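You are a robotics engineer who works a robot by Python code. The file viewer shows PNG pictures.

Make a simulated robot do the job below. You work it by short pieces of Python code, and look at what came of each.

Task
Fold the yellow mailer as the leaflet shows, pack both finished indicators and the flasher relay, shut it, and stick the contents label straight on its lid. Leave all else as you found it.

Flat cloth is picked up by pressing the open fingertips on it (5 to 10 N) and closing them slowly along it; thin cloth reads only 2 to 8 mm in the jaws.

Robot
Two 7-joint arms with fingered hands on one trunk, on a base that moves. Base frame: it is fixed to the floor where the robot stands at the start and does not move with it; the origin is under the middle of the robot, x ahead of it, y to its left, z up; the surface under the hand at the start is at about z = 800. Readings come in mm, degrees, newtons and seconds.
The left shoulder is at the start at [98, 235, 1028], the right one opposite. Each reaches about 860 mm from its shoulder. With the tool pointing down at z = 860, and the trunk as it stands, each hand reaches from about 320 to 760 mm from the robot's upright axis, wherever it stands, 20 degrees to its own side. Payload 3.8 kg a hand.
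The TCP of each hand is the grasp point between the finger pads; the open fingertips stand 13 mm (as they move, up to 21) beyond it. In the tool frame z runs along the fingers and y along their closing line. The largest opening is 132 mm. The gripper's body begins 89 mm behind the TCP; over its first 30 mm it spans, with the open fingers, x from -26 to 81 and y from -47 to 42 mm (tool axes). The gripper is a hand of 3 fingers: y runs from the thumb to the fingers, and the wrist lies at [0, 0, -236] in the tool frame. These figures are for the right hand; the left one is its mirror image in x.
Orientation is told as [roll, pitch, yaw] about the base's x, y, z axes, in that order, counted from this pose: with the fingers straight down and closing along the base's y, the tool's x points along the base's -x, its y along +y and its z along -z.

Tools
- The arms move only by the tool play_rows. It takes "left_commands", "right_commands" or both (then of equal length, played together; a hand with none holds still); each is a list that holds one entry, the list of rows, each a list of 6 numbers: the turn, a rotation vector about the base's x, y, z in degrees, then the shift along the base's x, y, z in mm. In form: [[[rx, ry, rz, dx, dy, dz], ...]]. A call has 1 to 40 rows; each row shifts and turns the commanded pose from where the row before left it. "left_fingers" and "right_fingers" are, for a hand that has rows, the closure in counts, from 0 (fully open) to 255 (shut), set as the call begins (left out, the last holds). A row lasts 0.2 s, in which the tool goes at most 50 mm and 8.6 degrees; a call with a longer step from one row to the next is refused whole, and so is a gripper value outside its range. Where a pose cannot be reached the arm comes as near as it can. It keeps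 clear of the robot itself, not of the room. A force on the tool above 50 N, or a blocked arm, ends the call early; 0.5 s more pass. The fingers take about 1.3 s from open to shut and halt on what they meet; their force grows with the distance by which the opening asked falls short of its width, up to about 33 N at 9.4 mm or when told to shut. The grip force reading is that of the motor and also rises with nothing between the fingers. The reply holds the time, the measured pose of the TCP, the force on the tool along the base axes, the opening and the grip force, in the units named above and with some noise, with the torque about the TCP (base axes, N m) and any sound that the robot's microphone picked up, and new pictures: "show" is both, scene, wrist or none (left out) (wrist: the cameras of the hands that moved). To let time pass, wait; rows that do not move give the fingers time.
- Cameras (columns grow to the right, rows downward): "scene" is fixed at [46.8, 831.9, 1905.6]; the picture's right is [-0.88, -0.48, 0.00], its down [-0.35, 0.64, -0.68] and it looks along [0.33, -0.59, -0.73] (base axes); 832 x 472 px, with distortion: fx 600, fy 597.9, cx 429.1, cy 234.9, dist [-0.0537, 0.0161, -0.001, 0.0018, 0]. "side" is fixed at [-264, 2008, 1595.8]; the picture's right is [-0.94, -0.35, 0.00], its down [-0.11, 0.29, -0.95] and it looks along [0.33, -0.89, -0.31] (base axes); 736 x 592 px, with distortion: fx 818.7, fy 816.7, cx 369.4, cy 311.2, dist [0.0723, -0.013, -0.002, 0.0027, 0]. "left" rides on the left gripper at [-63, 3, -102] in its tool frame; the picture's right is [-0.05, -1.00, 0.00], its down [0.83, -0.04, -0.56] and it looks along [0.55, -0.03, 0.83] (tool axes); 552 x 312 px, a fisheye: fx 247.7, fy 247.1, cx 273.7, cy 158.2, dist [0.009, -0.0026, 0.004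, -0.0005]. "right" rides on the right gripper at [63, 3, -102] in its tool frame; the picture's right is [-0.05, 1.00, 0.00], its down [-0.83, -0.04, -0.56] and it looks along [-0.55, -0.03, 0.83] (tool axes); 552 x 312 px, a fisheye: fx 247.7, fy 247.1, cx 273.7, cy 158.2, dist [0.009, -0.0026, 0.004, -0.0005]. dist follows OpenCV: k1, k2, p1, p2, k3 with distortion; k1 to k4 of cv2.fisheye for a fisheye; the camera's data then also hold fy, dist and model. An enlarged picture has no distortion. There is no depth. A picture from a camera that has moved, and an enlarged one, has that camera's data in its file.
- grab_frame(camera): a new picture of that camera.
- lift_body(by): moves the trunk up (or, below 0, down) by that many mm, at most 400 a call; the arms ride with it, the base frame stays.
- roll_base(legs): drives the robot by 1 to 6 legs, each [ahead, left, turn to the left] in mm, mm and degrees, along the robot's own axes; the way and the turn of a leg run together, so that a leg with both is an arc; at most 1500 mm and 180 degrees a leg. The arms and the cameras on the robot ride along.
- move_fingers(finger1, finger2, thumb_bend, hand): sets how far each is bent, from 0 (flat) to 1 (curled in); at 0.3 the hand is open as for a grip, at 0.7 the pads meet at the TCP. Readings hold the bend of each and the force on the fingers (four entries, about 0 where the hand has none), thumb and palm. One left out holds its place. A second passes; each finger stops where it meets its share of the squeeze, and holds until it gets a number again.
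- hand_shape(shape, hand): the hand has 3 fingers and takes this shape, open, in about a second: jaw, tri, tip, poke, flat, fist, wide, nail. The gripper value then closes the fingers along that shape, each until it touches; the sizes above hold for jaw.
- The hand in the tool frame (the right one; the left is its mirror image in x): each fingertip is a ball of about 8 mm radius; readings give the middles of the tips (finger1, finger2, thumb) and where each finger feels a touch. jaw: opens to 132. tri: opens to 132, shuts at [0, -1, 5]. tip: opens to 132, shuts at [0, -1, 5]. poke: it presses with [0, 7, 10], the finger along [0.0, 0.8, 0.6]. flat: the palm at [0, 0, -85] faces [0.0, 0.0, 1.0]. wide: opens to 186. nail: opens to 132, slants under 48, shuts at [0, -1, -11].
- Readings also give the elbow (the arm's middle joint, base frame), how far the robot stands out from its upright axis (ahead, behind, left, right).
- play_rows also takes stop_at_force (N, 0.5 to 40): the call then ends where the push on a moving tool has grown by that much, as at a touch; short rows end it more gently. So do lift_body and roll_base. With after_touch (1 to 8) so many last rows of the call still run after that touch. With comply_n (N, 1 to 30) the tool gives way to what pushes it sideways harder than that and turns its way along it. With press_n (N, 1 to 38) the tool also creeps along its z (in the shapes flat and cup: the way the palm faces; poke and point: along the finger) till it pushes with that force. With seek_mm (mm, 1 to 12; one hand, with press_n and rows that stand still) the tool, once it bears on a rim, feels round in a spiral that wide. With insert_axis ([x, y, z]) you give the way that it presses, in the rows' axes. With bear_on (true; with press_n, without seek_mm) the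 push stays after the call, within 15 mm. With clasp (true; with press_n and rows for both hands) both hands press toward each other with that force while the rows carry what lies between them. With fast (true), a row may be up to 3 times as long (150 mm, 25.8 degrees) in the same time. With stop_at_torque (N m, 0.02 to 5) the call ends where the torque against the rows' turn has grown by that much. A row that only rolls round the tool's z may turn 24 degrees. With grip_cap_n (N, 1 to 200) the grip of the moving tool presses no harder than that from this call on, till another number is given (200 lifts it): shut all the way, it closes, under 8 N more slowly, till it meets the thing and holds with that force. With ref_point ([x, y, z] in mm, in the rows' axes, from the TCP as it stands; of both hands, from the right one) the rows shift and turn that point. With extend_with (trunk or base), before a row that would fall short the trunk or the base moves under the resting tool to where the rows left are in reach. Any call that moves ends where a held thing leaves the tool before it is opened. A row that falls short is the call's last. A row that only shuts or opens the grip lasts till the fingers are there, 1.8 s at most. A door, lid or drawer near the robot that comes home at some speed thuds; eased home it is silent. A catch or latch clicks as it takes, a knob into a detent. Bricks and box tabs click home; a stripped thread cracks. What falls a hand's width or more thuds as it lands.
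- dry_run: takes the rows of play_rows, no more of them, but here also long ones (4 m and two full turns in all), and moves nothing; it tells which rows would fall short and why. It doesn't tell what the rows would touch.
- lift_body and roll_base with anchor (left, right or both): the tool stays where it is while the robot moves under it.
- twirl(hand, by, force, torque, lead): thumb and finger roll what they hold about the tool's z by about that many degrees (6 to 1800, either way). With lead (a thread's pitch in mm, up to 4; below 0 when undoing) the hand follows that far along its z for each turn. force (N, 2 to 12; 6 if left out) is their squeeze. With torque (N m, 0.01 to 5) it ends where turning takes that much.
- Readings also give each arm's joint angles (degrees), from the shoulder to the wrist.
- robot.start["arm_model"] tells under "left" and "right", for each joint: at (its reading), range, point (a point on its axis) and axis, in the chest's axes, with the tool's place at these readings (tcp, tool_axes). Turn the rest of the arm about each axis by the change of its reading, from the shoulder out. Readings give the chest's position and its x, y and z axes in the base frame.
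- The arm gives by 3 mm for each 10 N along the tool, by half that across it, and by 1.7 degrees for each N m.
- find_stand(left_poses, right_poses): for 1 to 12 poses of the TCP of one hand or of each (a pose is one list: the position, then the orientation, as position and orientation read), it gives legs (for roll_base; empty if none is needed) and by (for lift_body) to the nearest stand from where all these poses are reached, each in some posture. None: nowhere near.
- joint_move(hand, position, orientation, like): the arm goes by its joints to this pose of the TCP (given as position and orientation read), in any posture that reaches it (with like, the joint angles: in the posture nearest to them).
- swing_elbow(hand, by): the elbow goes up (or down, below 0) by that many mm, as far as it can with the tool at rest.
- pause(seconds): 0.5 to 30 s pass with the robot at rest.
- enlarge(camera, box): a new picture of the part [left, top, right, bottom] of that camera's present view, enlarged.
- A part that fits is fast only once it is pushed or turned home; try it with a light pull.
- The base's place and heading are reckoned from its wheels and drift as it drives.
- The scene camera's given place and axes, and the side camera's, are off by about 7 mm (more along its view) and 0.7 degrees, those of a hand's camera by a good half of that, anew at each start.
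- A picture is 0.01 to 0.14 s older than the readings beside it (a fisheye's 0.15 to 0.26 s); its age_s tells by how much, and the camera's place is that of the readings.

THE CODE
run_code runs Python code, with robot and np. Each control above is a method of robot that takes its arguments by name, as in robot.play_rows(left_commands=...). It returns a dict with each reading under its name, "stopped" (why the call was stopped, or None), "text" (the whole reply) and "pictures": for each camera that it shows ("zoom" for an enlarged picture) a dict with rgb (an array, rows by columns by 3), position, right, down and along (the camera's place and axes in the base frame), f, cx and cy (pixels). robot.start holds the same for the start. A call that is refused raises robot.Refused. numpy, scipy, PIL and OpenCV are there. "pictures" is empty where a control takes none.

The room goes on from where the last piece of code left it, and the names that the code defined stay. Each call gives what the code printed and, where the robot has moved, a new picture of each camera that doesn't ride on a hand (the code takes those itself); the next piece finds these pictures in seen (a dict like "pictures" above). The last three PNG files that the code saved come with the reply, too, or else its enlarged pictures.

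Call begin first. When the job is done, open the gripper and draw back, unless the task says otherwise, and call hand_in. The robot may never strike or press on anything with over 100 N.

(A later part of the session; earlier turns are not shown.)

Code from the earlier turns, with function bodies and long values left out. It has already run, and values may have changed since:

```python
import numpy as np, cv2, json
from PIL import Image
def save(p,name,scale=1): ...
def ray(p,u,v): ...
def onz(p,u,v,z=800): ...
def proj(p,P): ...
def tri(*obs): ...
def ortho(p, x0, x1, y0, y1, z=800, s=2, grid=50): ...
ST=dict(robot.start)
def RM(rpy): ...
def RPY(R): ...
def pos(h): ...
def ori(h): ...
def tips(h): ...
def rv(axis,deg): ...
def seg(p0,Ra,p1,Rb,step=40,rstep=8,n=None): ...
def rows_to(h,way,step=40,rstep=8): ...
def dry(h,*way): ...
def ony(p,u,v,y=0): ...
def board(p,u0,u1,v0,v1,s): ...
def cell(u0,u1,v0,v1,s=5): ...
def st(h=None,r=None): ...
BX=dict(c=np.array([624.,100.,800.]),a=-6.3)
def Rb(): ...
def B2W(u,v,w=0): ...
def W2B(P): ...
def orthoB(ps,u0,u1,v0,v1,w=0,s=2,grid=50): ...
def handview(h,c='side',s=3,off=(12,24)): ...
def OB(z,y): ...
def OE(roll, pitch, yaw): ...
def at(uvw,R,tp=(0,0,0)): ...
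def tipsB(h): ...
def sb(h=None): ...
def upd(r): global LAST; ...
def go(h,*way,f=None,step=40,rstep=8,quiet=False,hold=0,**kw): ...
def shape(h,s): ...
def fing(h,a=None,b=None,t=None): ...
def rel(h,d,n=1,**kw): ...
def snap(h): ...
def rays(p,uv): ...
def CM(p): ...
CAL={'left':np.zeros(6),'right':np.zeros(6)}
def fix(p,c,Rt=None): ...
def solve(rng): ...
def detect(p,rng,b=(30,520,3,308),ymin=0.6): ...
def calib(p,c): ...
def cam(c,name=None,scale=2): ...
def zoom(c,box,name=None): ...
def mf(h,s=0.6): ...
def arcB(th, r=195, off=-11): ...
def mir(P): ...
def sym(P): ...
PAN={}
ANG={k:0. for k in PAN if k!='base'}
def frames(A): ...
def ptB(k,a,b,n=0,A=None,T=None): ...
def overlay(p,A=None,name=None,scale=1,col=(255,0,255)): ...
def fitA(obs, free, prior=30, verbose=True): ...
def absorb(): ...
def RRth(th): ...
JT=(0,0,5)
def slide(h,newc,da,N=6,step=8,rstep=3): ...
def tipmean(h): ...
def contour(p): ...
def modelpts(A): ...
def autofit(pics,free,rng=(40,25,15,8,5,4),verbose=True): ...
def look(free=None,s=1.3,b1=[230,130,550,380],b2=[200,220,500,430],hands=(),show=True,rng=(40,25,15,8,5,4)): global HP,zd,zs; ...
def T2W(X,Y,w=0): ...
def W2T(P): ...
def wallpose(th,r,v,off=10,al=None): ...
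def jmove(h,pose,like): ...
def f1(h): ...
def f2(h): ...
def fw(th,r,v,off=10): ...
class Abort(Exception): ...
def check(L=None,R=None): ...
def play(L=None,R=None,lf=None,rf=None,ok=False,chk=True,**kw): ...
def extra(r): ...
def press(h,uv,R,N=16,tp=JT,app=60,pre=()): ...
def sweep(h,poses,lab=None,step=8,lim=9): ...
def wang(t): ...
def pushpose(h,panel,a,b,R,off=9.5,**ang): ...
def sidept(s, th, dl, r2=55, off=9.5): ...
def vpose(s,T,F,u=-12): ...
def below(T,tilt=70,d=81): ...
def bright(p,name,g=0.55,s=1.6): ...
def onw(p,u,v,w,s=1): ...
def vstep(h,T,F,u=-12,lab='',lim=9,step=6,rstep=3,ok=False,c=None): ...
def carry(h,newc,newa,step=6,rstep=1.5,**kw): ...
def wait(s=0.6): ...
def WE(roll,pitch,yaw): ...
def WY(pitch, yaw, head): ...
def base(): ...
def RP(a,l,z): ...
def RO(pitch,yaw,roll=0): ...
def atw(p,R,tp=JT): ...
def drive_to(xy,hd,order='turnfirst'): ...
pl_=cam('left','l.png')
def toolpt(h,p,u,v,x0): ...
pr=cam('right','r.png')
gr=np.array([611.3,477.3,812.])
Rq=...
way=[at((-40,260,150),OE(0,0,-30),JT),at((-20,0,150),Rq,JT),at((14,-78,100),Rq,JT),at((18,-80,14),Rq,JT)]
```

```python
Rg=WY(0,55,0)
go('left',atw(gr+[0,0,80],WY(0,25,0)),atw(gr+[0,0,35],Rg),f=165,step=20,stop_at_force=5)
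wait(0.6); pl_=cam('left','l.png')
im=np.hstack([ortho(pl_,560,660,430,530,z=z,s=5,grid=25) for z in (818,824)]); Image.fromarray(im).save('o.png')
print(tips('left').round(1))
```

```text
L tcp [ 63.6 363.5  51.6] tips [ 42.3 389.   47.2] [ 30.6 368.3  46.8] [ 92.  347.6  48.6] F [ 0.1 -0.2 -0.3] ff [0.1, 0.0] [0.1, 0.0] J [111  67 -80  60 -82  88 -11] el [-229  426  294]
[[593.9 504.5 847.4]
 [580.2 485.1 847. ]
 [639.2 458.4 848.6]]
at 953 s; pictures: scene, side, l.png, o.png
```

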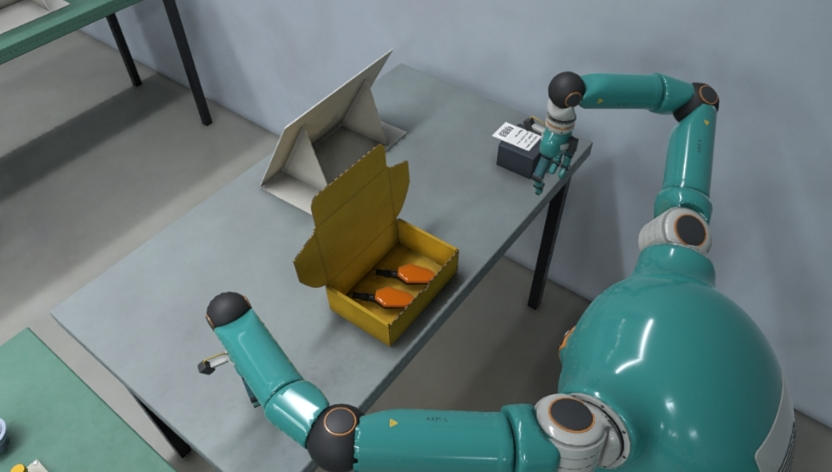

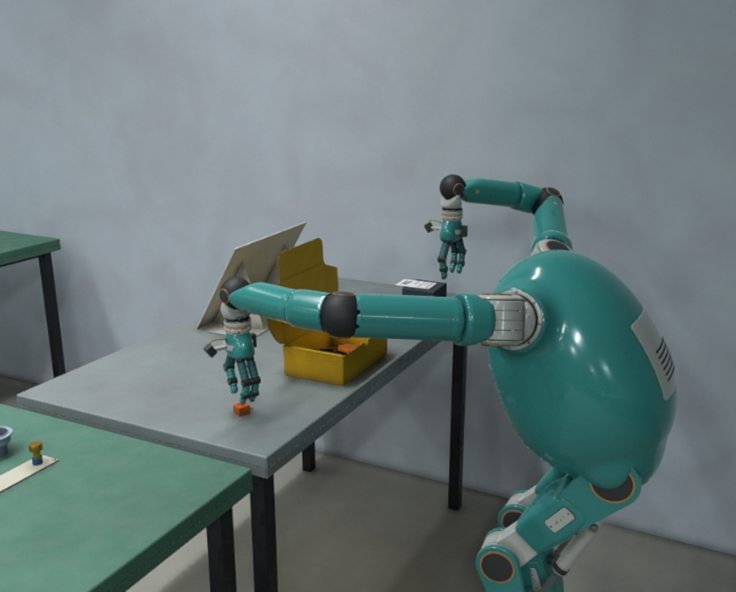

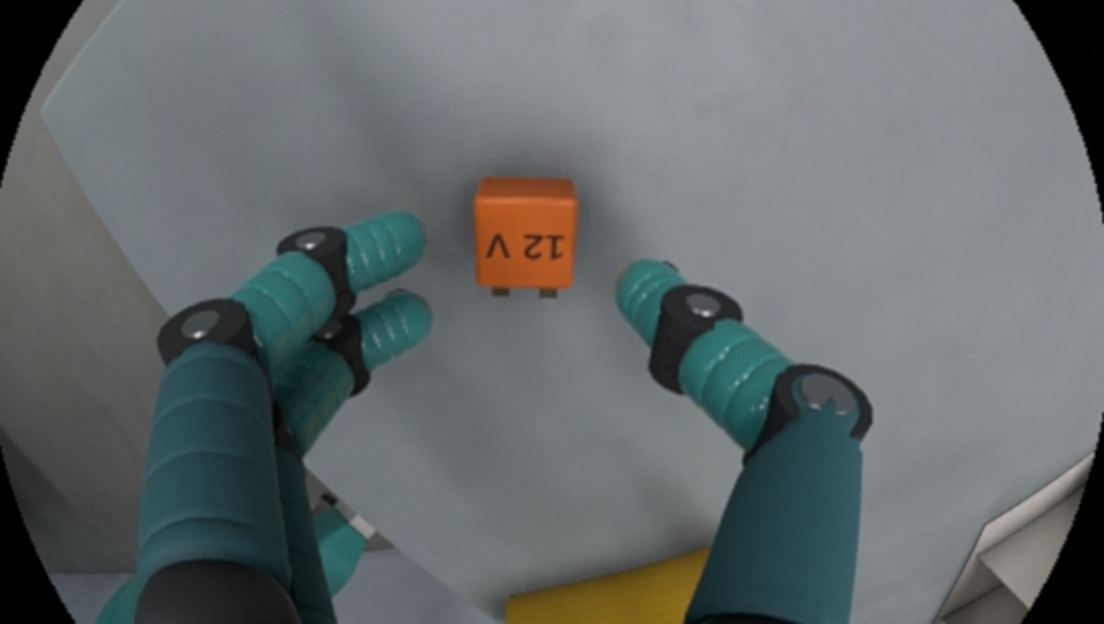

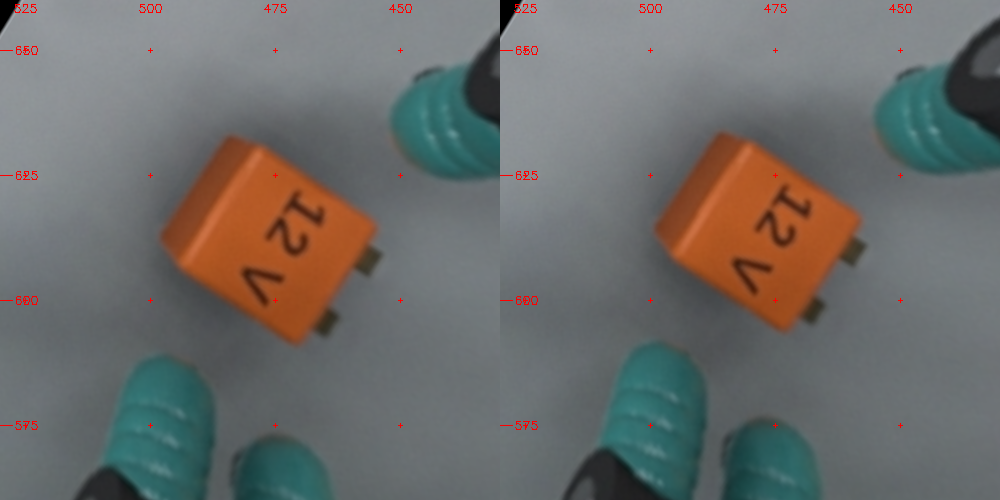

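```python
gr=np.array([611.5,477.2,812.5])
go('left',atw(gr,Rg),step=8,stop_at_force=4)
rel('left',(0,0,0),1,f=255,grip_cap_n=9,ok=True); wait(0.8)
print(ST['left_grip_width'],ST['left_gripper_force'],ST['left_finger forces'],ST['left_touch'])
go('left',atw(gr+[0,0,30],Rg),step=8); wait(0.5); print(ST['left_grip_width'],ST['left_finger forces'])
pl_=cam('left','l.png')
assert 20<ST['left_grip_width']<33
go('left',atw(gr+[-20,0,120],Rg),at((-40,260,150),OE(0,0,0),JT),at((-30,60,150),OE(0,0,-30),JT),step=25,stop_at_force=8)
wait(0.5); ANG.update(du=0,dv=0,rz=0); HP=[cam('left')]
autofit(HP,['du','dv','rz'],(25,15,8,5,4)); Image.fromarray(overlay(HP[0],scale=2)).save('h.png')
```

```text
L tcp [ 62.5 363.5  18.1] tips [ 41.3 388.9  13.5] [ 29.5 368.3  13.4] [ 90.8 347.5  15.2] F [ 0.2 -0.8  0. ] ff [0.0, 0.0] [0.1, 0.0] J [107  66 -80  60 -82  84 -12] el [-231  429  280]
L tcp [ 62.9 363.2  18.5] tips [ 49.6 384.4  12. ] [ 38.7 362.9  12.4] [ 82.5 352.8  14.3] F [ 0.2 -0.2  0.1] ff [2.6, 2.4] [4.9, 0.0] J [107  66 -80  60 -82  84 -12] el [-229  428  280]
25.3 8.6 [4.6, 4.3, 0.1, 0.0, 8.7, 0.1] [[-12.1, 15.0, 4.9], [12.4, 15.9, 4.3], [0.2, -14.9, 3.6]]
L tcp [ 61.8 364.3  47.5] tips [ 49.9 385.   42.6] [ 38.  364.1  42.3] [ 80.2 354.1  43.8] F [-0.8 -0.1  0.1] ff [4.5, 4.2] [8.7, 0.0] J [110  67 -80  60 -82  88 -12] el [-232  426  294]
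25.3 [4.4, 4.2, 0.1, 0.1, 8.7, 0.1]
L tcp [-29.2  60.4 154. ] tips [ -8.4  71.9 149.1] [-29.1  84.2 148.7] [-39.7  42.2 150.4] F [-0.4 -0.9  0.2] ff [4.2, 4.8] [9.2, 0.0] J [124  47 -72  83 -79  99 -56] el [-182  311  339]
{'du': 3.7, 'dv': -2.1, 'rz': -1.5} n [(665, 684)] rms 0.69
at 977 s; pictures: scene, side, l.png, h.png
```

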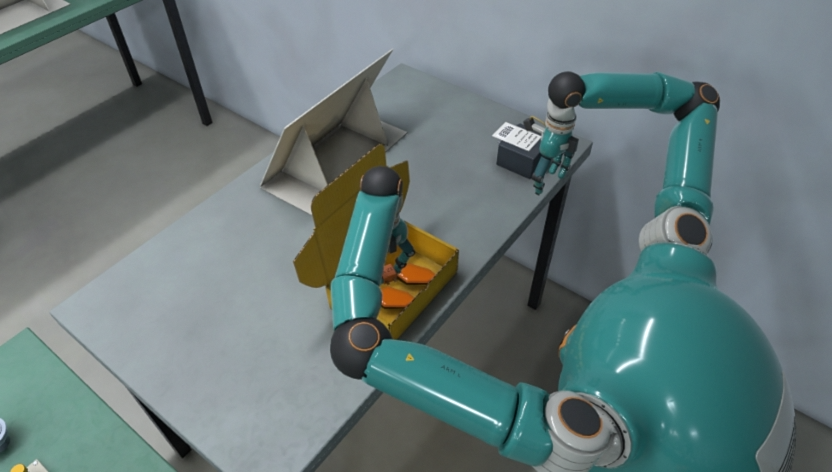

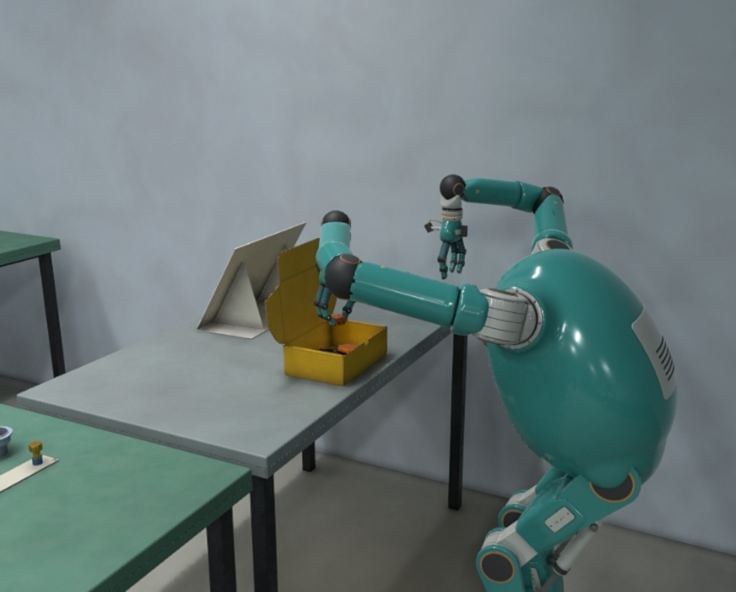

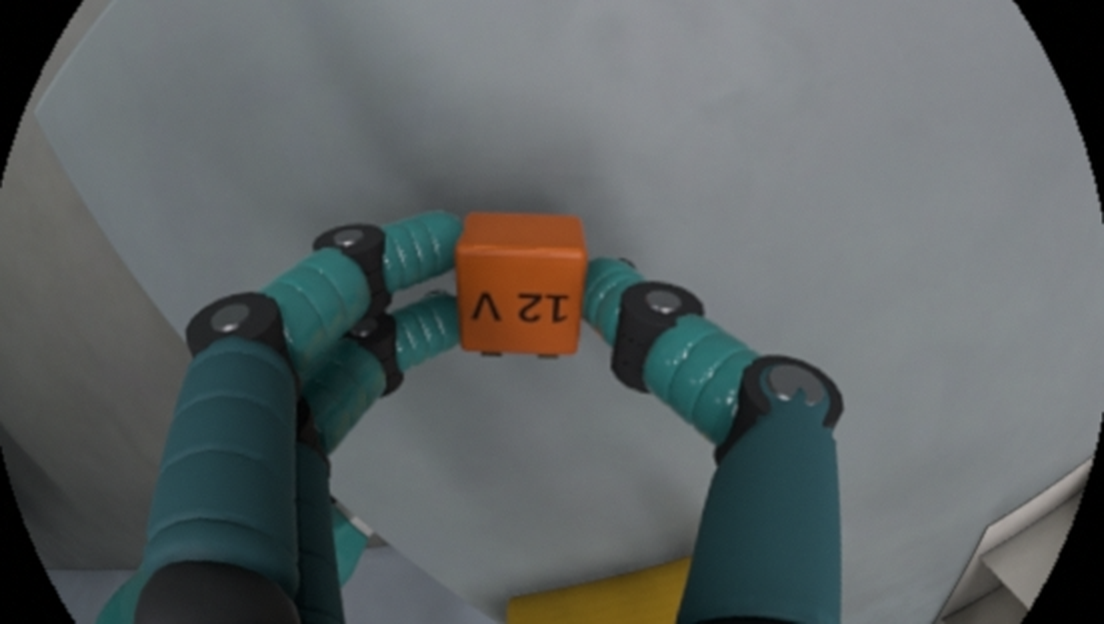

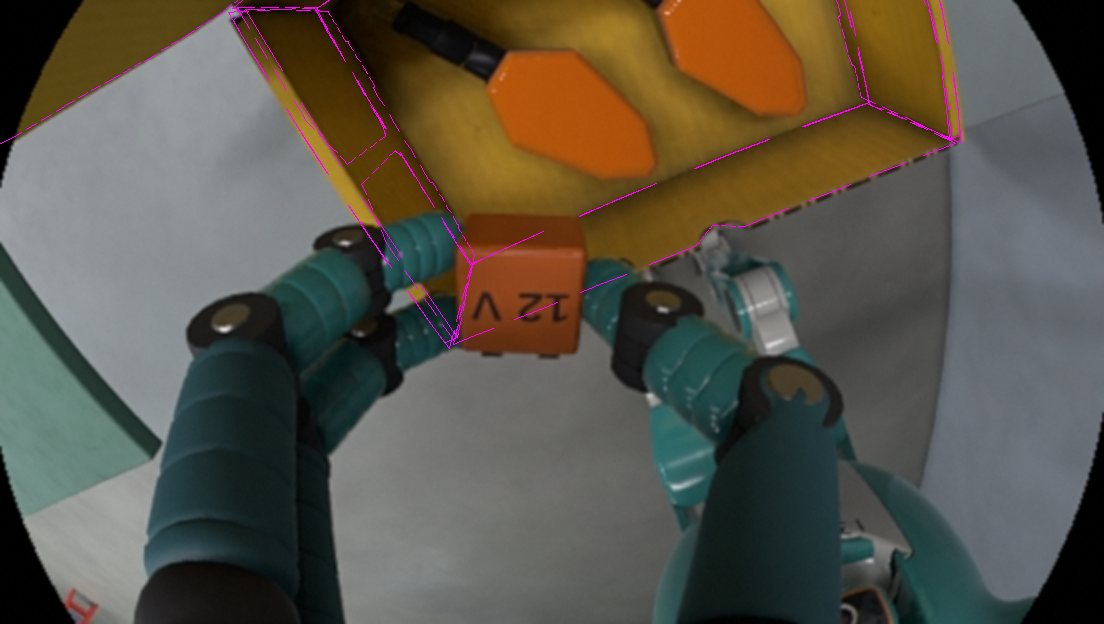

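```python
DR={'R':np.eye(3),'t':np.zeros(3)}
def calib(p,c):
    q=fix(p,CAL[c],ori(c) if c in('left','right') else CAL[c+'R'])
    if c in('scene','side'):
        q=dict(q); q['position']=DR['R']@np.array(q['position'])+DR['t']
        for k in('right','down','along'): q[k]=DR['R']@np.array(q[k])
    return q
def redrift(b1=[270,110,520,360],b2=[250,220,450,420],hands=('left','right')):
    # box pose from the hand cameras is the truth in wheel coordinates; shift the fixed cameras to agree
    hp=[cam(h) for h in hands]; autofit(hp,['du','dv','rz'],(20,12,8,5,4)); absorb()
    fp=[zoom('scene',b1),zoom('side',b2)]; autofit(fp,['du','dv','rz'],(20,12,8,5,4))
    c1=B2W(ANG['du'],ANG['dv'],0); Rz=rv([0,0,1],-ANG['rz']); t=BX['c']-Rz@c1
    DR['R']=Rz@DR['R']; DR['t']=Rz@DR['t']+t; ANG.update(du=0.,dv=0.,rz=0.)
redrift(hands=('left',))
Rq=OE(0,0,-62)
go('left',at((-5,-20,130),Rq,JT),at((14,-78,105),Rq,JT),step=20,stop_at_force=5); wait(0.6)
look(['du','dv','rz'],b1=[270,110,520,360],b2=[250,220,450,420],hands=('left',))
Image.fromarray(orthoB(HP[0],-100,100,-140,60,w=25,s=4)).save('o.png')
```

```text
{'du': 3.7, 'dv': -2.1, 'rz': -1.5} n [(667, 685)] rms 0.7
{'c': array([517.7, 118.9, 800. ]), 'a': -6.981041432443104, 'top': np.float64(1.6454671567557853)}
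{'du': -4.4, 'dv': 6.3, 'rz': 2.0} n [(481, 689), (534, 559)] rms 1.26
L tcp [ 14.7 -77.9 111.3] tips [ 38.5 -78.9 106.3] [ 27.2 -57.6 106. ] [ -3.7 -87.9 107.7] F [ 0.1 -0.2  0.6] ff [4.2, 4.8] [9.0, 0.0] J [127  16 -74  43 -85  96 -99] el [-190  137  311]
{'du': 1.3, 'dv': -2.6, 'rz': 0.0} n [(475, 508), (576, 600), (614, 633)] rms 1.38
at 984 s; pictures: scene, side, z2.png, h.png, o.png
```

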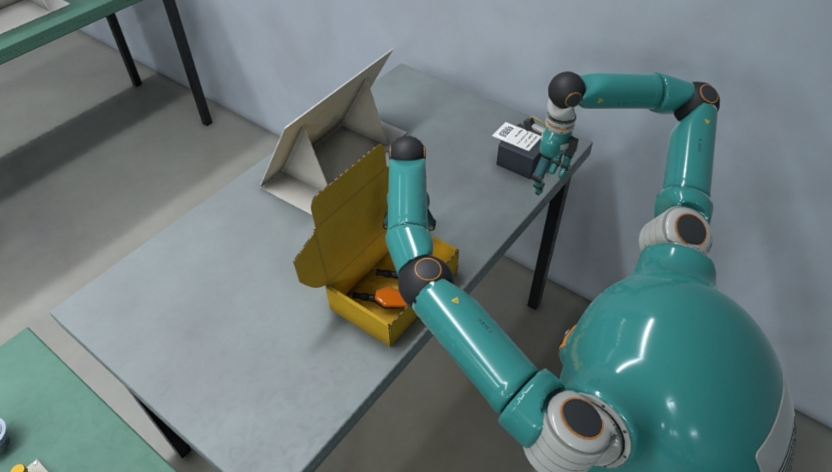

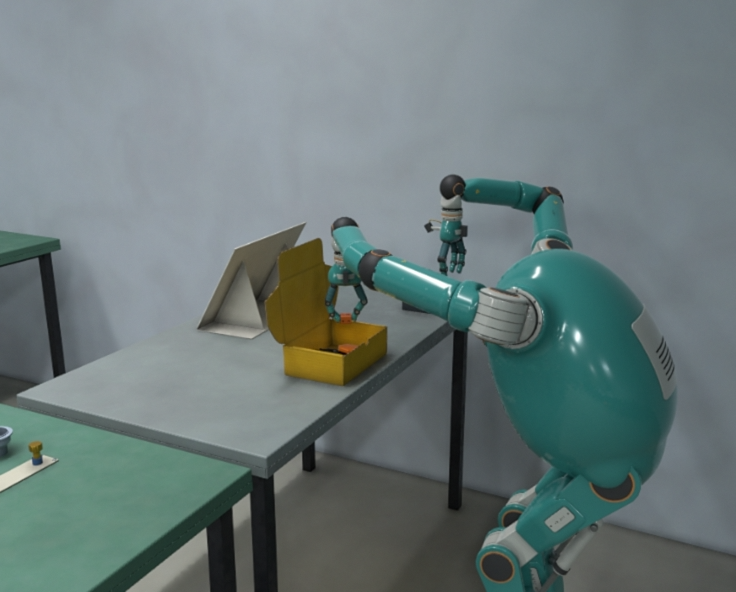

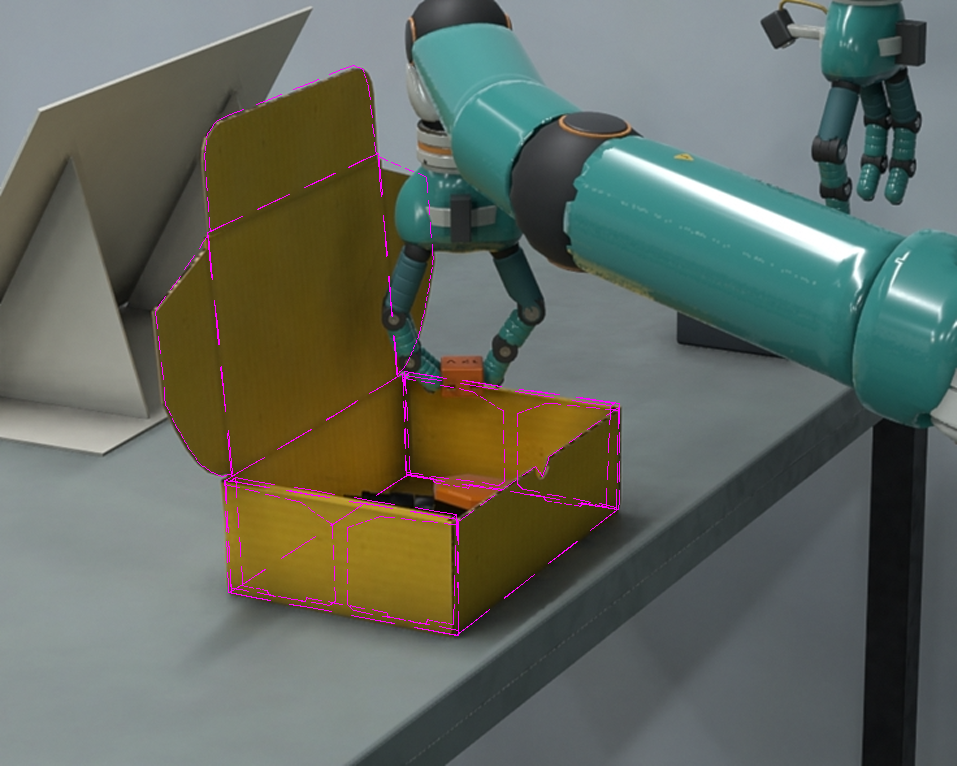

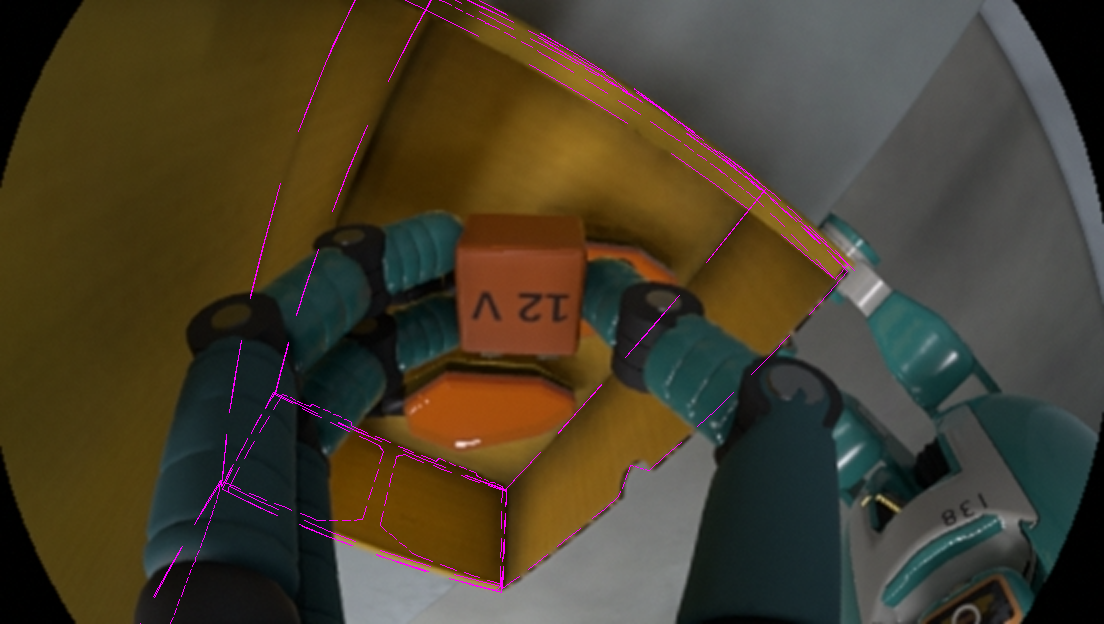

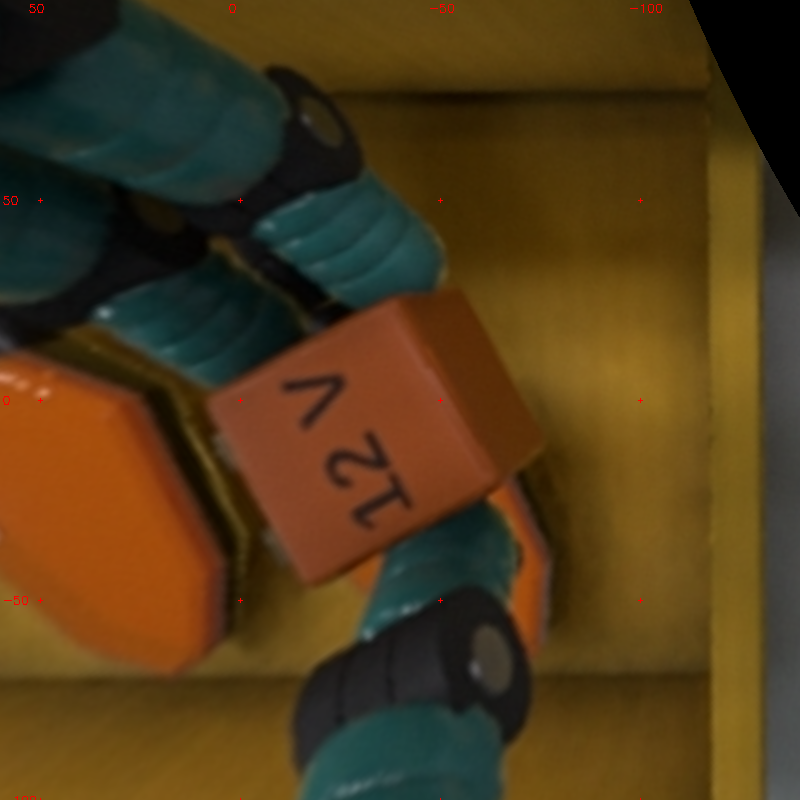

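```python
ANG.update(du=0,dv=0,rz=0)
Rq=OE(0,0,-68)
go('left',at((19,-83,95),Rq,JT),at((19,-83,30),Rq,JT),step=8,stop_at_force=2.5)
go('left',at((19,-83,10),Rq,JT),step=2,stop_at_force=1.5,ok=True); print(mf('left'),tipsB('left')[:,2])
assert tipsB('left')[:,2].mean()<19
rel('left',(0,0,0),4,f=180,ok=True)
wait(0.5); pl_=cam('left','l.png')
go('left',at((18,-82,60),Rq,JT),at((10,-70,130),Rq,JT),step=10,stop_at_force=4)
go('left',at((-30,150,160),OE(0,0,-20),JT),step=30)
wait(0.5); zs=zoom('scene',[270,170,480,360],'z.png')
```

```text
L tcp [ 18.8 -84.1  35.2] tips [ 42.3 -87.9  30.2] [ 33.5 -65.4  29.9] [ -0.7 -92.   31.6] F [-0.4  0.5 -0.3] ff [4.3, 4.3] [8.5, 0.0] J [ 121   14  -76   42  -88   89 -106] el [-184  136  272]
   >> stopped in row 10 (left hand): the force on the tool changed by as much as was asked; the commanded pose now lies on the row's line, as far along as the tool got
L tcp [ 19.7 -84.1  21. ] tips [ 43.3 -87.6  16. ] [ 34.2 -65.3  15.7] [  0.3 -92.2  17.4] F [0.4 0.3 0.3] ff [4.5, 4.8] [9.0, 0.0] J [ 120   13  -77   41  -89   88 -106] el [-186  134  266]
[0.4 0.2 0.5] [16.  15.7 17.4]
L tcp [ 19.7 -84.2  20.8] tips [ 50.4 -84.7  15.9] [ 39.4 -63.2  15.7] [ -7.5 -95.4  17.2] F [-0.1 -0.   0.3] ff [0.0, 0.0] [0.1, 0.0] J [ 120   13  -77   41  -89   88 -106] el [-185  134  264]
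L tcp [  8.4 -69.5 135. ] tips [ 39.1 -70.2 130.1] [ 28.3 -48.6 129.9] [-18.8 -80.5 131.3] F [ 1.4 -0.1 -0.3] ff [0.0, 0.0] [0.0, 0.1] J [ 128   19  -73   47  -84   98 -104] el [-187  156  326]
L tcp [-28.  151.  165.4] tips [ -7.1 173.4 160.5] [-30.4 179.8 160.3] [-38.  123.4 161.7] F [ 0.2 -0.3  0.2] ff [0.0, 0.0] [0.0, 0.1] J [121  59 -70  86 -79 101 -55] el [-220  374  339]
at 1001 s; pictures: scene, side, l.png, z.png
```

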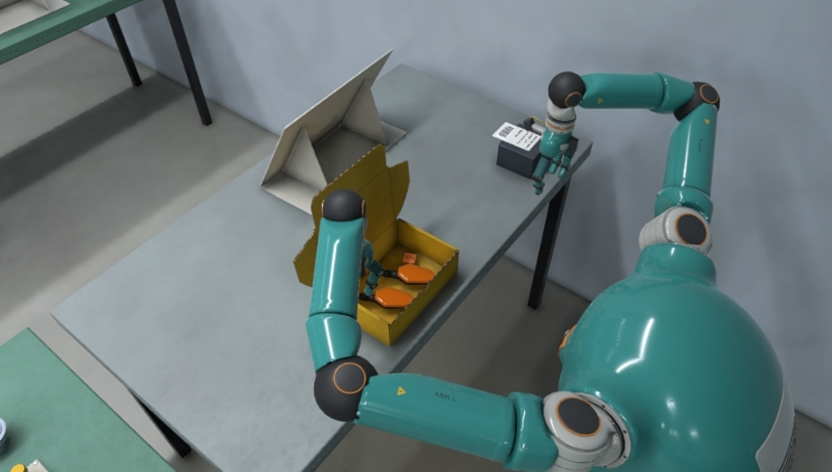

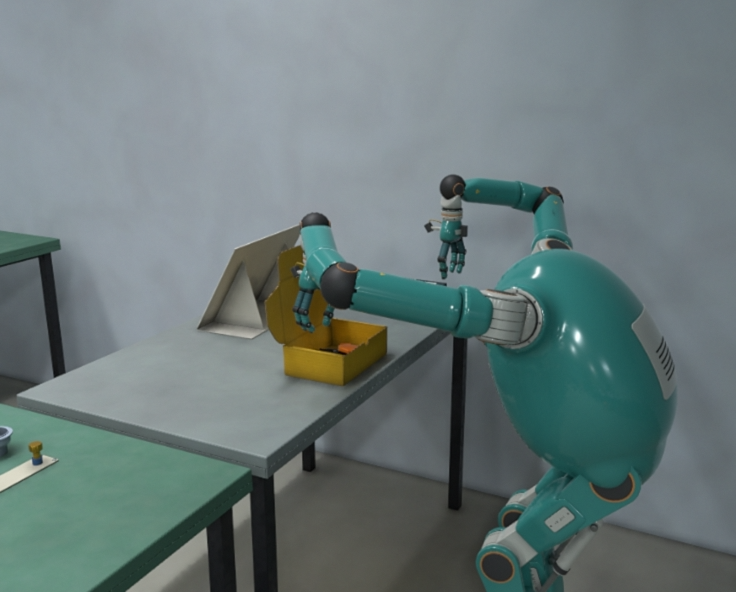

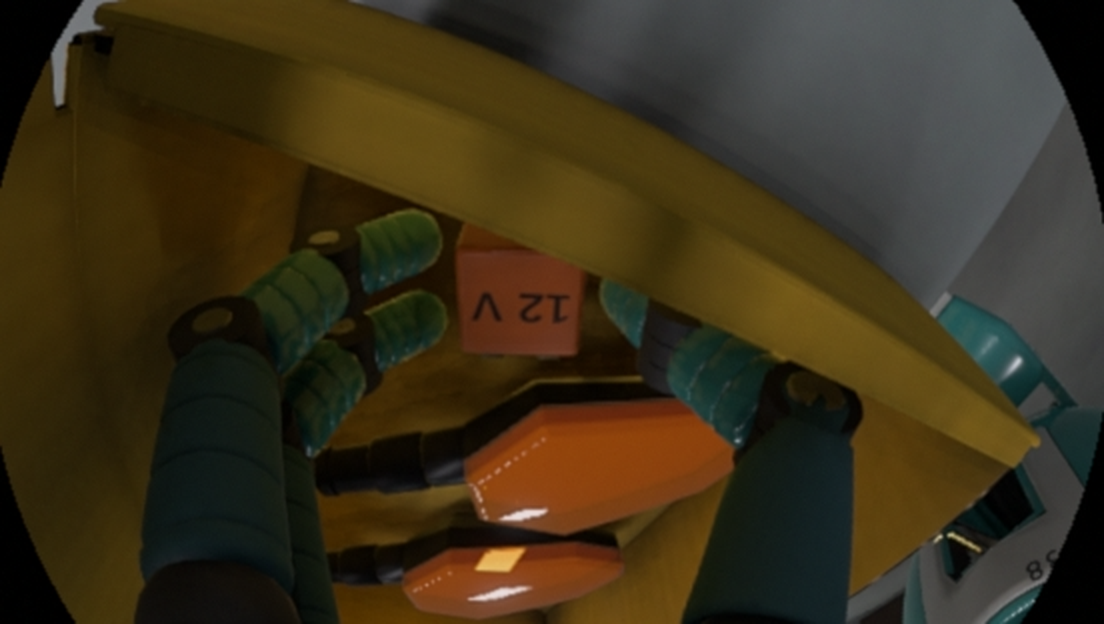

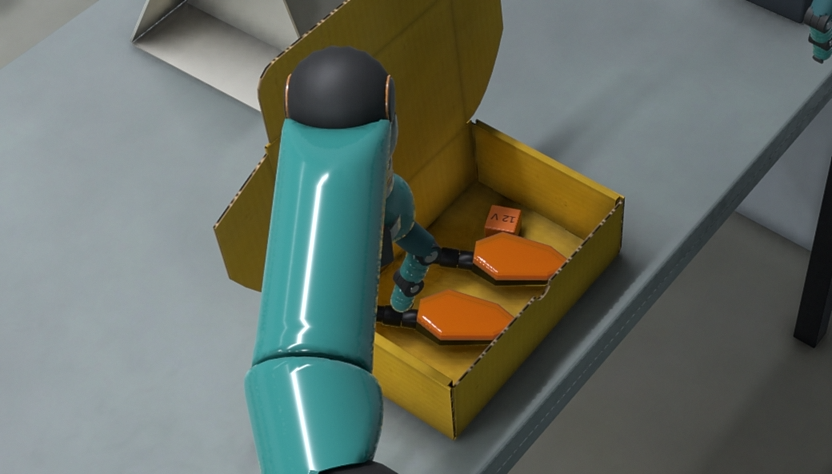

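```python
for k in ('lid','tuck','dL','dR','back','front'): print(k,PAN[k])
Rr=OE(15,0,180)
go('right',at((-90,-200,170),Rr,JT),at((-25,-125,110),Rr,JT),f=195,step=25,stop_at_force=5)
wait(0.5)
redrift()
look(['lid','back','front','tuck','dL','dR'],b1=[270,110,520,360],b2=[250,220,450,420],hands=('left','right'),rng=(10,6,4))
```

```text
lid ('back', (164, 0), (0, -1), [(164, 118), (331, 118), (331, -118), (164, -118)])
tuck ('lid', (331, 0), (0, -1), [(331, 114), (380, 112), (394, 106), (400, 92), (400, -92), (394, -106), (380, -112), (331, -114)])
dL ('lid', (0, 117), (1, 0), [(166, 117), (168, 130), (175, 142), (185, 155), (198, 165), (215, 176), (235, 187), (297, 187), (329, 117)])
dR ('lid', (0, -117), (-1, 0), [(166, -117), (168, -130), (175, -142), (185, -155), (198, -165), (215, -176), (235, -187), (297, -187), (329, -117)])
back ('base', (85, 0), (0, -1), [(85, 126), (164, 126), (164, -126), (85, -126)])
front ('base', (-85, 0), (0, 1), [(-85, 126), (-163, 126), (-163, 11), (-152, 0), (-152, 0), (-163, -11), (-163, -126), (-85, -126)])
R tcp [ -24.4 -125.8  114.3] tips [ -11.3 -146.7  102.5] [ -36.6 -147.4  102.7] [ -24.3 -101.2  116.8] F [-0.   0.2 -0.1] ff [0.1, 0.0] [0.0, 0.0] J [126  66 -90  93 -65  73 -38] el [-224 -413  361]
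{'du': 0.6, 'dv': 1.7, 'rz': 0.3} n [(444, 444), (370, 497)] rms 0.93
{'c': array([518.5, 120.5, 800. ]), 'a': -6.701814845526213, 'top': np.float64(1.6454671567557853)}
{'du': -0.9, 'dv': -1.3, 'rz': -0.3} n [(485, 594), (491, 593)] rms 1.15
{'lid': -1.4, 'back': 87.7, 'front': 89.3, 'tuck': -0.5, 'dL': 0.4, 'dR': 0.0} n [(485, 594), (499, 596), (447, 447), (367, 494)] rms 0.98
at 1013 s; pictures: scene, side, z.png, z2.png, h.png
```

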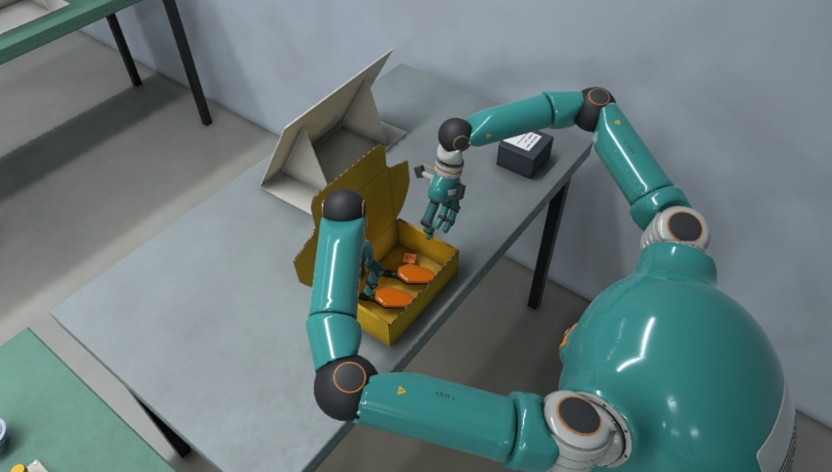

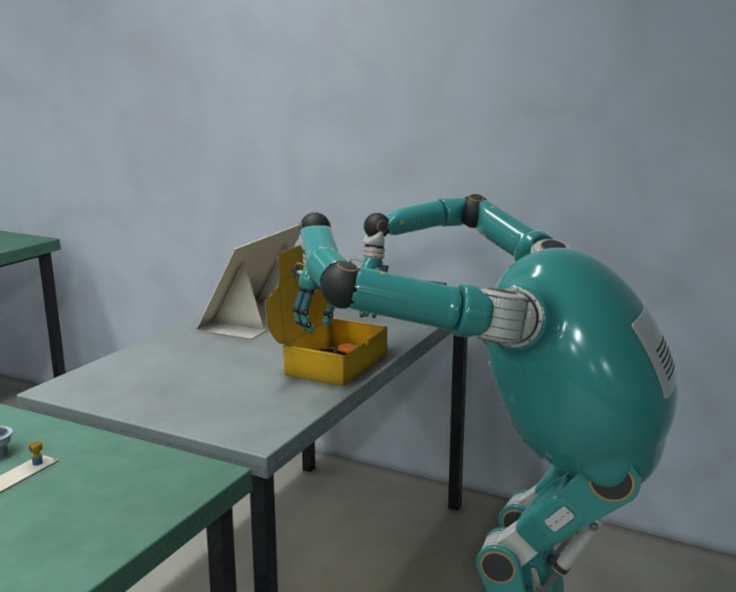

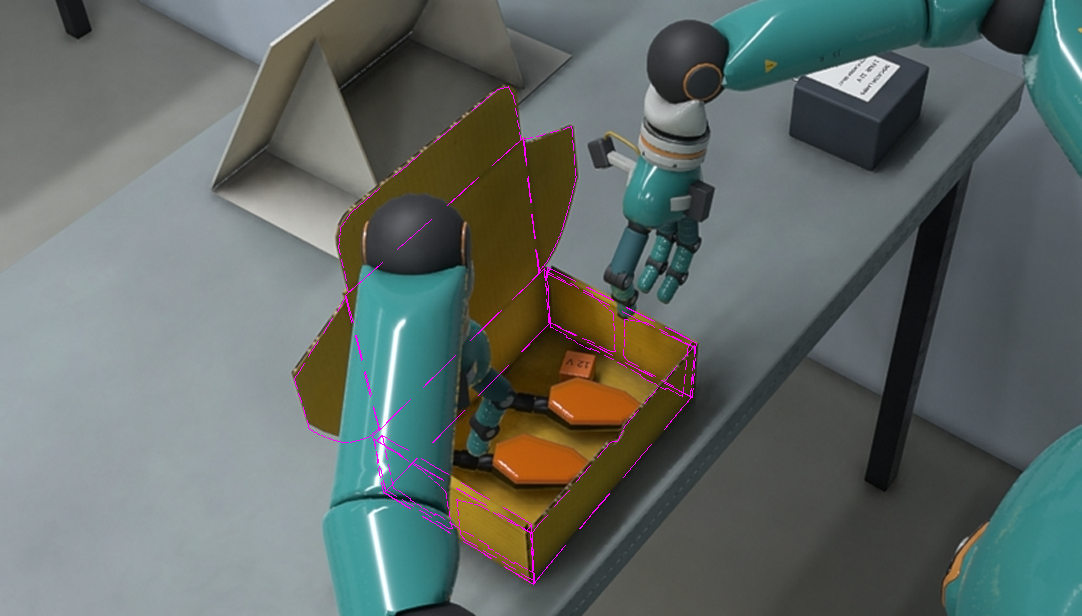

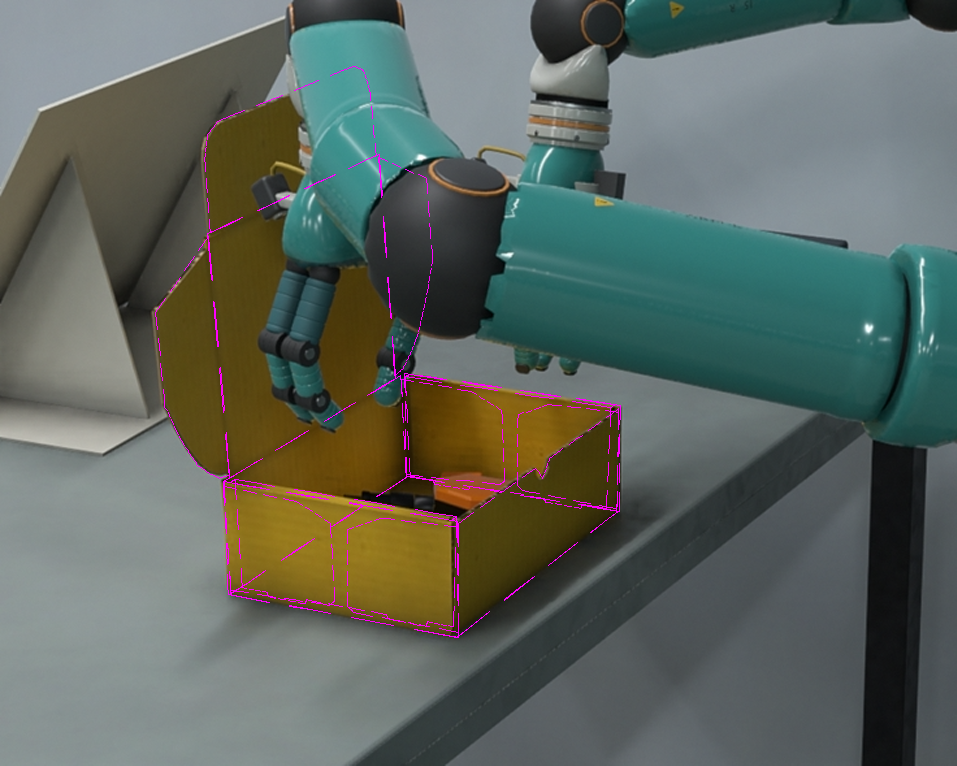

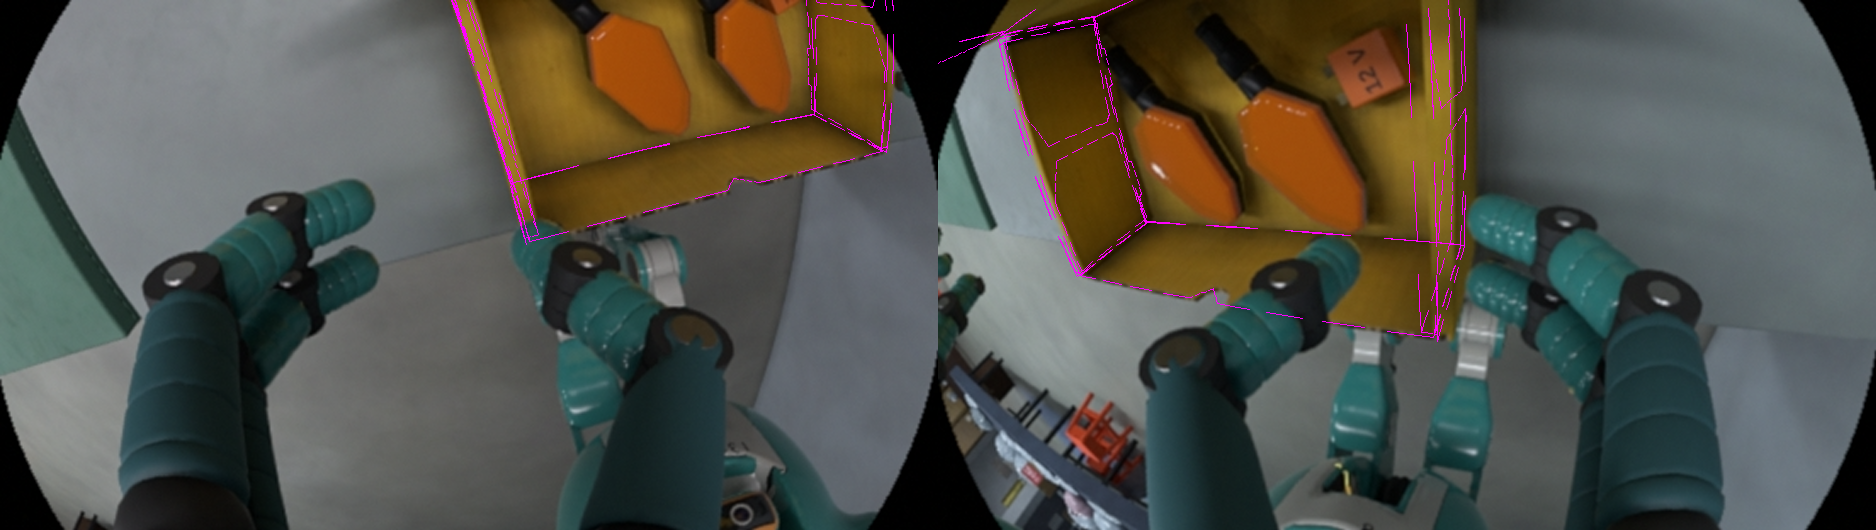

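```python
go('right',at((-25,-125.5,54),Rr,JT),step=10,stop_at_force=4)
rel('right',(0,0,0),1,f=255,grip_cap_n=20,ok=True); wait(0.6); print(ST['right_grip_width'],ST['right_gripper_force'],mf('right'))
PT=(0,-0.5,4.5)
def flappose(s,th,tau=40,a=272,b=49,back=0,**kw):
    k='dL' if s>0 else 'dR'; A=dict(ANG); A[k]=th; A.update(kw)
    R,t=frames(A)[k]; d=R[:,0]; n=s*R[:,1]; m=-R[:,2]
    z=-(np.cos(np.radians(tau))*d+np.sin(np.radians(tau))*n)
    P=ptB(k,a,s*(117+b),0,A)-z*back
    return at(P,OB(z,m),PT)
ths=[0,8,16,25,35,45,60,75,90,105,115,125]
way=[at((-10,260,220),OE(0,0,-50),JT),flappose(1,0,back=110),flappose(1,0,back=50)]+[flappose(1,t) for t in ths]
for w_ in way: print(W2B(w_[0]).round(0),(Rb().T@w_[1][:,2]).round(2),(Rb().T@w_[1][:,1]).round(2))
check(L=rows_to('left',way,40,8)); print('ok')
```

```text
R tcp [ -26.2 -125.8   58.8] tips [ -13.3 -146.9   47. ] [ -38.6 -147.4   47.4] [ -25.9 -101.2   61.2] F [ 0.7 -0.7 -1. ] ff [0.0, 0.0] [0.0, 0.0] J [120  65 -91  94 -69  68 -38] el [-217 -410  336]
R tcp [ -26.2 -125.9   58.4] tips [ -14.2 -134.1   50.6] [ -38.7 -133.9   51.3] [ -25.7 -113.4   58.3] F [ 0.1 -0.1  0.2] ff [8.9, 8.8] [17.3, 0.0] J [120  64 -91  94 -69  68 -38] el [-221 -411  339]
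8.1 19.7 [0.5 0.1 0.3]
[-10. 260. 225.] [ 0.  0. -1.] [0.8 0.6 0. ]
[101. 238. 274.] [-0.1 -0.6 -0.8] [ 1.   0.  -0.1]
[ 98. 200. 228.] [-0.1 -0.6 -0.8] [ 1.   0.  -0.1]
[ 95. 168. 190.] [-0.1 -0.6 -0.8] [ 1.   0.  -0.1]
[ 88. 167. 190.] [ 0.  -0.6 -0.8] [ 1.   0.1 -0.1]
[ 81. 166. 191.] [ 0.1 -0.6 -0.8] [ 1.   0.3 -0.1]
[ 73. 163. 191.] [ 0.2 -0.6 -0.8] [ 0.9  0.4 -0.1]
[ 66. 159. 192.] [ 0.3 -0.5 -0.8] [ 0.8  0.6 -0.1]
[ 59. 153. 192.] [ 0.4 -0.5 -0.8] [ 0.7  0.7 -0.1]
[ 50. 142. 193.] [ 0.5 -0.3 -0.8] [ 0.5  0.9 -0. ]
[ 45. 130. 193.] [ 0.6 -0.2 -0.8] [ 0.3  1.  -0. ]
[ 43. 117. 193.] [ 0.6 -0.  -0.8] [ 0.  1. -0.]
[ 45. 103. 193.] [ 0.6  0.2 -0.8] [-0.3  1.   0. ]
[ 48.  95. 193.] [ 0.5  0.3 -0.8] [-0.4  0.9  0. ]
[ 52.  87. 193.] [ 0.5  0.4 -0.8] [-0.6  0.8  0. ]
Traceback (most recent call last):
  File "code105", line 13, in <module>
    check(L=rows_to('left',way,40,8)); print('ok')
    ~~~~~^^^^^^^^^^^^^^^^^^^^^^^^^^^^
  File "code55", line 18, in check
    if 'fall short' in t: raise Abort(t.split('fingertips at')[0])
                          ^^^^^^^^^^^^^^^^^^^^^^^^^^^^^^^^^^^^^^^^
Abort: left hand would fall short: row 10, 11 (row 10: the arm is stretched; short by 8.0 mm and 3.0 degrees; another posture of the arm reaches the last pose; with extend_with the robot looks for a place from which the rows are in reach)
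left
at 1019 s; pictures: scene, side
```

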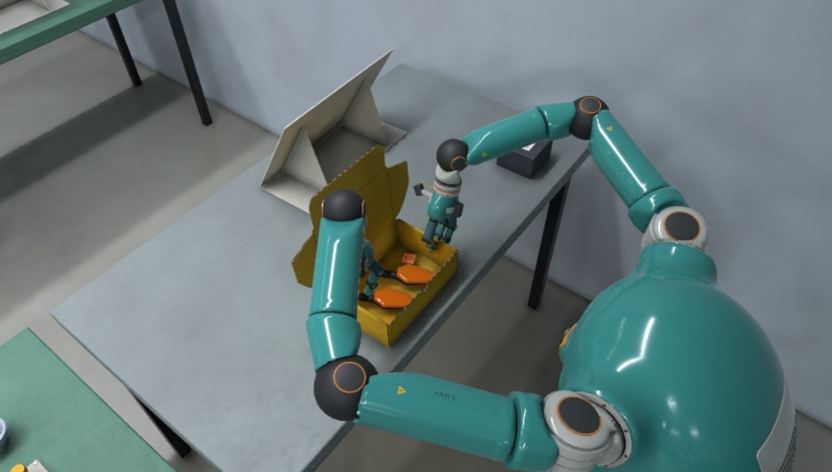

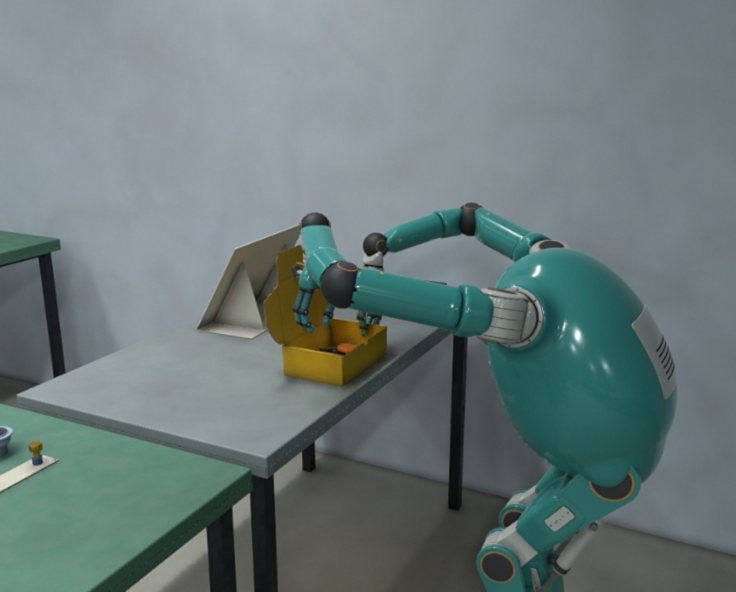

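```python
look(['du','dv','rz'],b1=[270,110,520,360],b2=[250,220,450,420],hands=('left',),rng=(10,6,4),show=False); absorb()
p0=flappose(1,0)
way=[at((-10,265,210),OE(-10,0,-55),JT),at((85,235,215),p0[1],JT),flappose(1,0,back=50)]+[flappose(1,t) for t in ths]
check(L=rows_to('left',way,40,8)); print('ok')
go('left',*way[:3],f=180,step=20,stop_at_force=4)
go('left',way[3],step=8,stop_at_force=3); wait(0.6)
look(['lid','dL'],b1=[270,110,520,360],b2=[220,200,450,420],hands=('left',),rng=(10,6,4))
```

```text
{'du': 0.7, 'dv': 2.9, 'rz': -0.2} n [(463, 580), (455, 552), (447, 447)] rms 1.07
{'c': array([519.5, 123.3, 800. ]), 'a': -6.881849308445575, 'top': np.float64(1.6454671567557853)}
Traceback (most recent call last):
  File "code106", line 4, in <module>
    check(L=rows_to('left',way,40,8)); print('ok')
    ~~~~~^^^^^^^^^^^^^^^^^^^^^^^^^^^^
  File "code55", line 18, in check
    if 'fall short' in t: raise Abort(t.split('fingertips at')[0])
                          ^^^^^^^^^^^^^^^^^^^^^^^^^^^^^^^^^^^^^^^^
Abort: left hand would fall short: row 11, 13 (row 11: joint 7 at its end (1 is at the shoulder); short by 8.0 mm and 3.0 degrees; another posture of the arm reaches the last pose; with extend_with the robot looks for a place from which the rows are in reach)
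left
at 1019 s; pictures: scene, side, 1164_zoom.png, 1165_zoom.png
```

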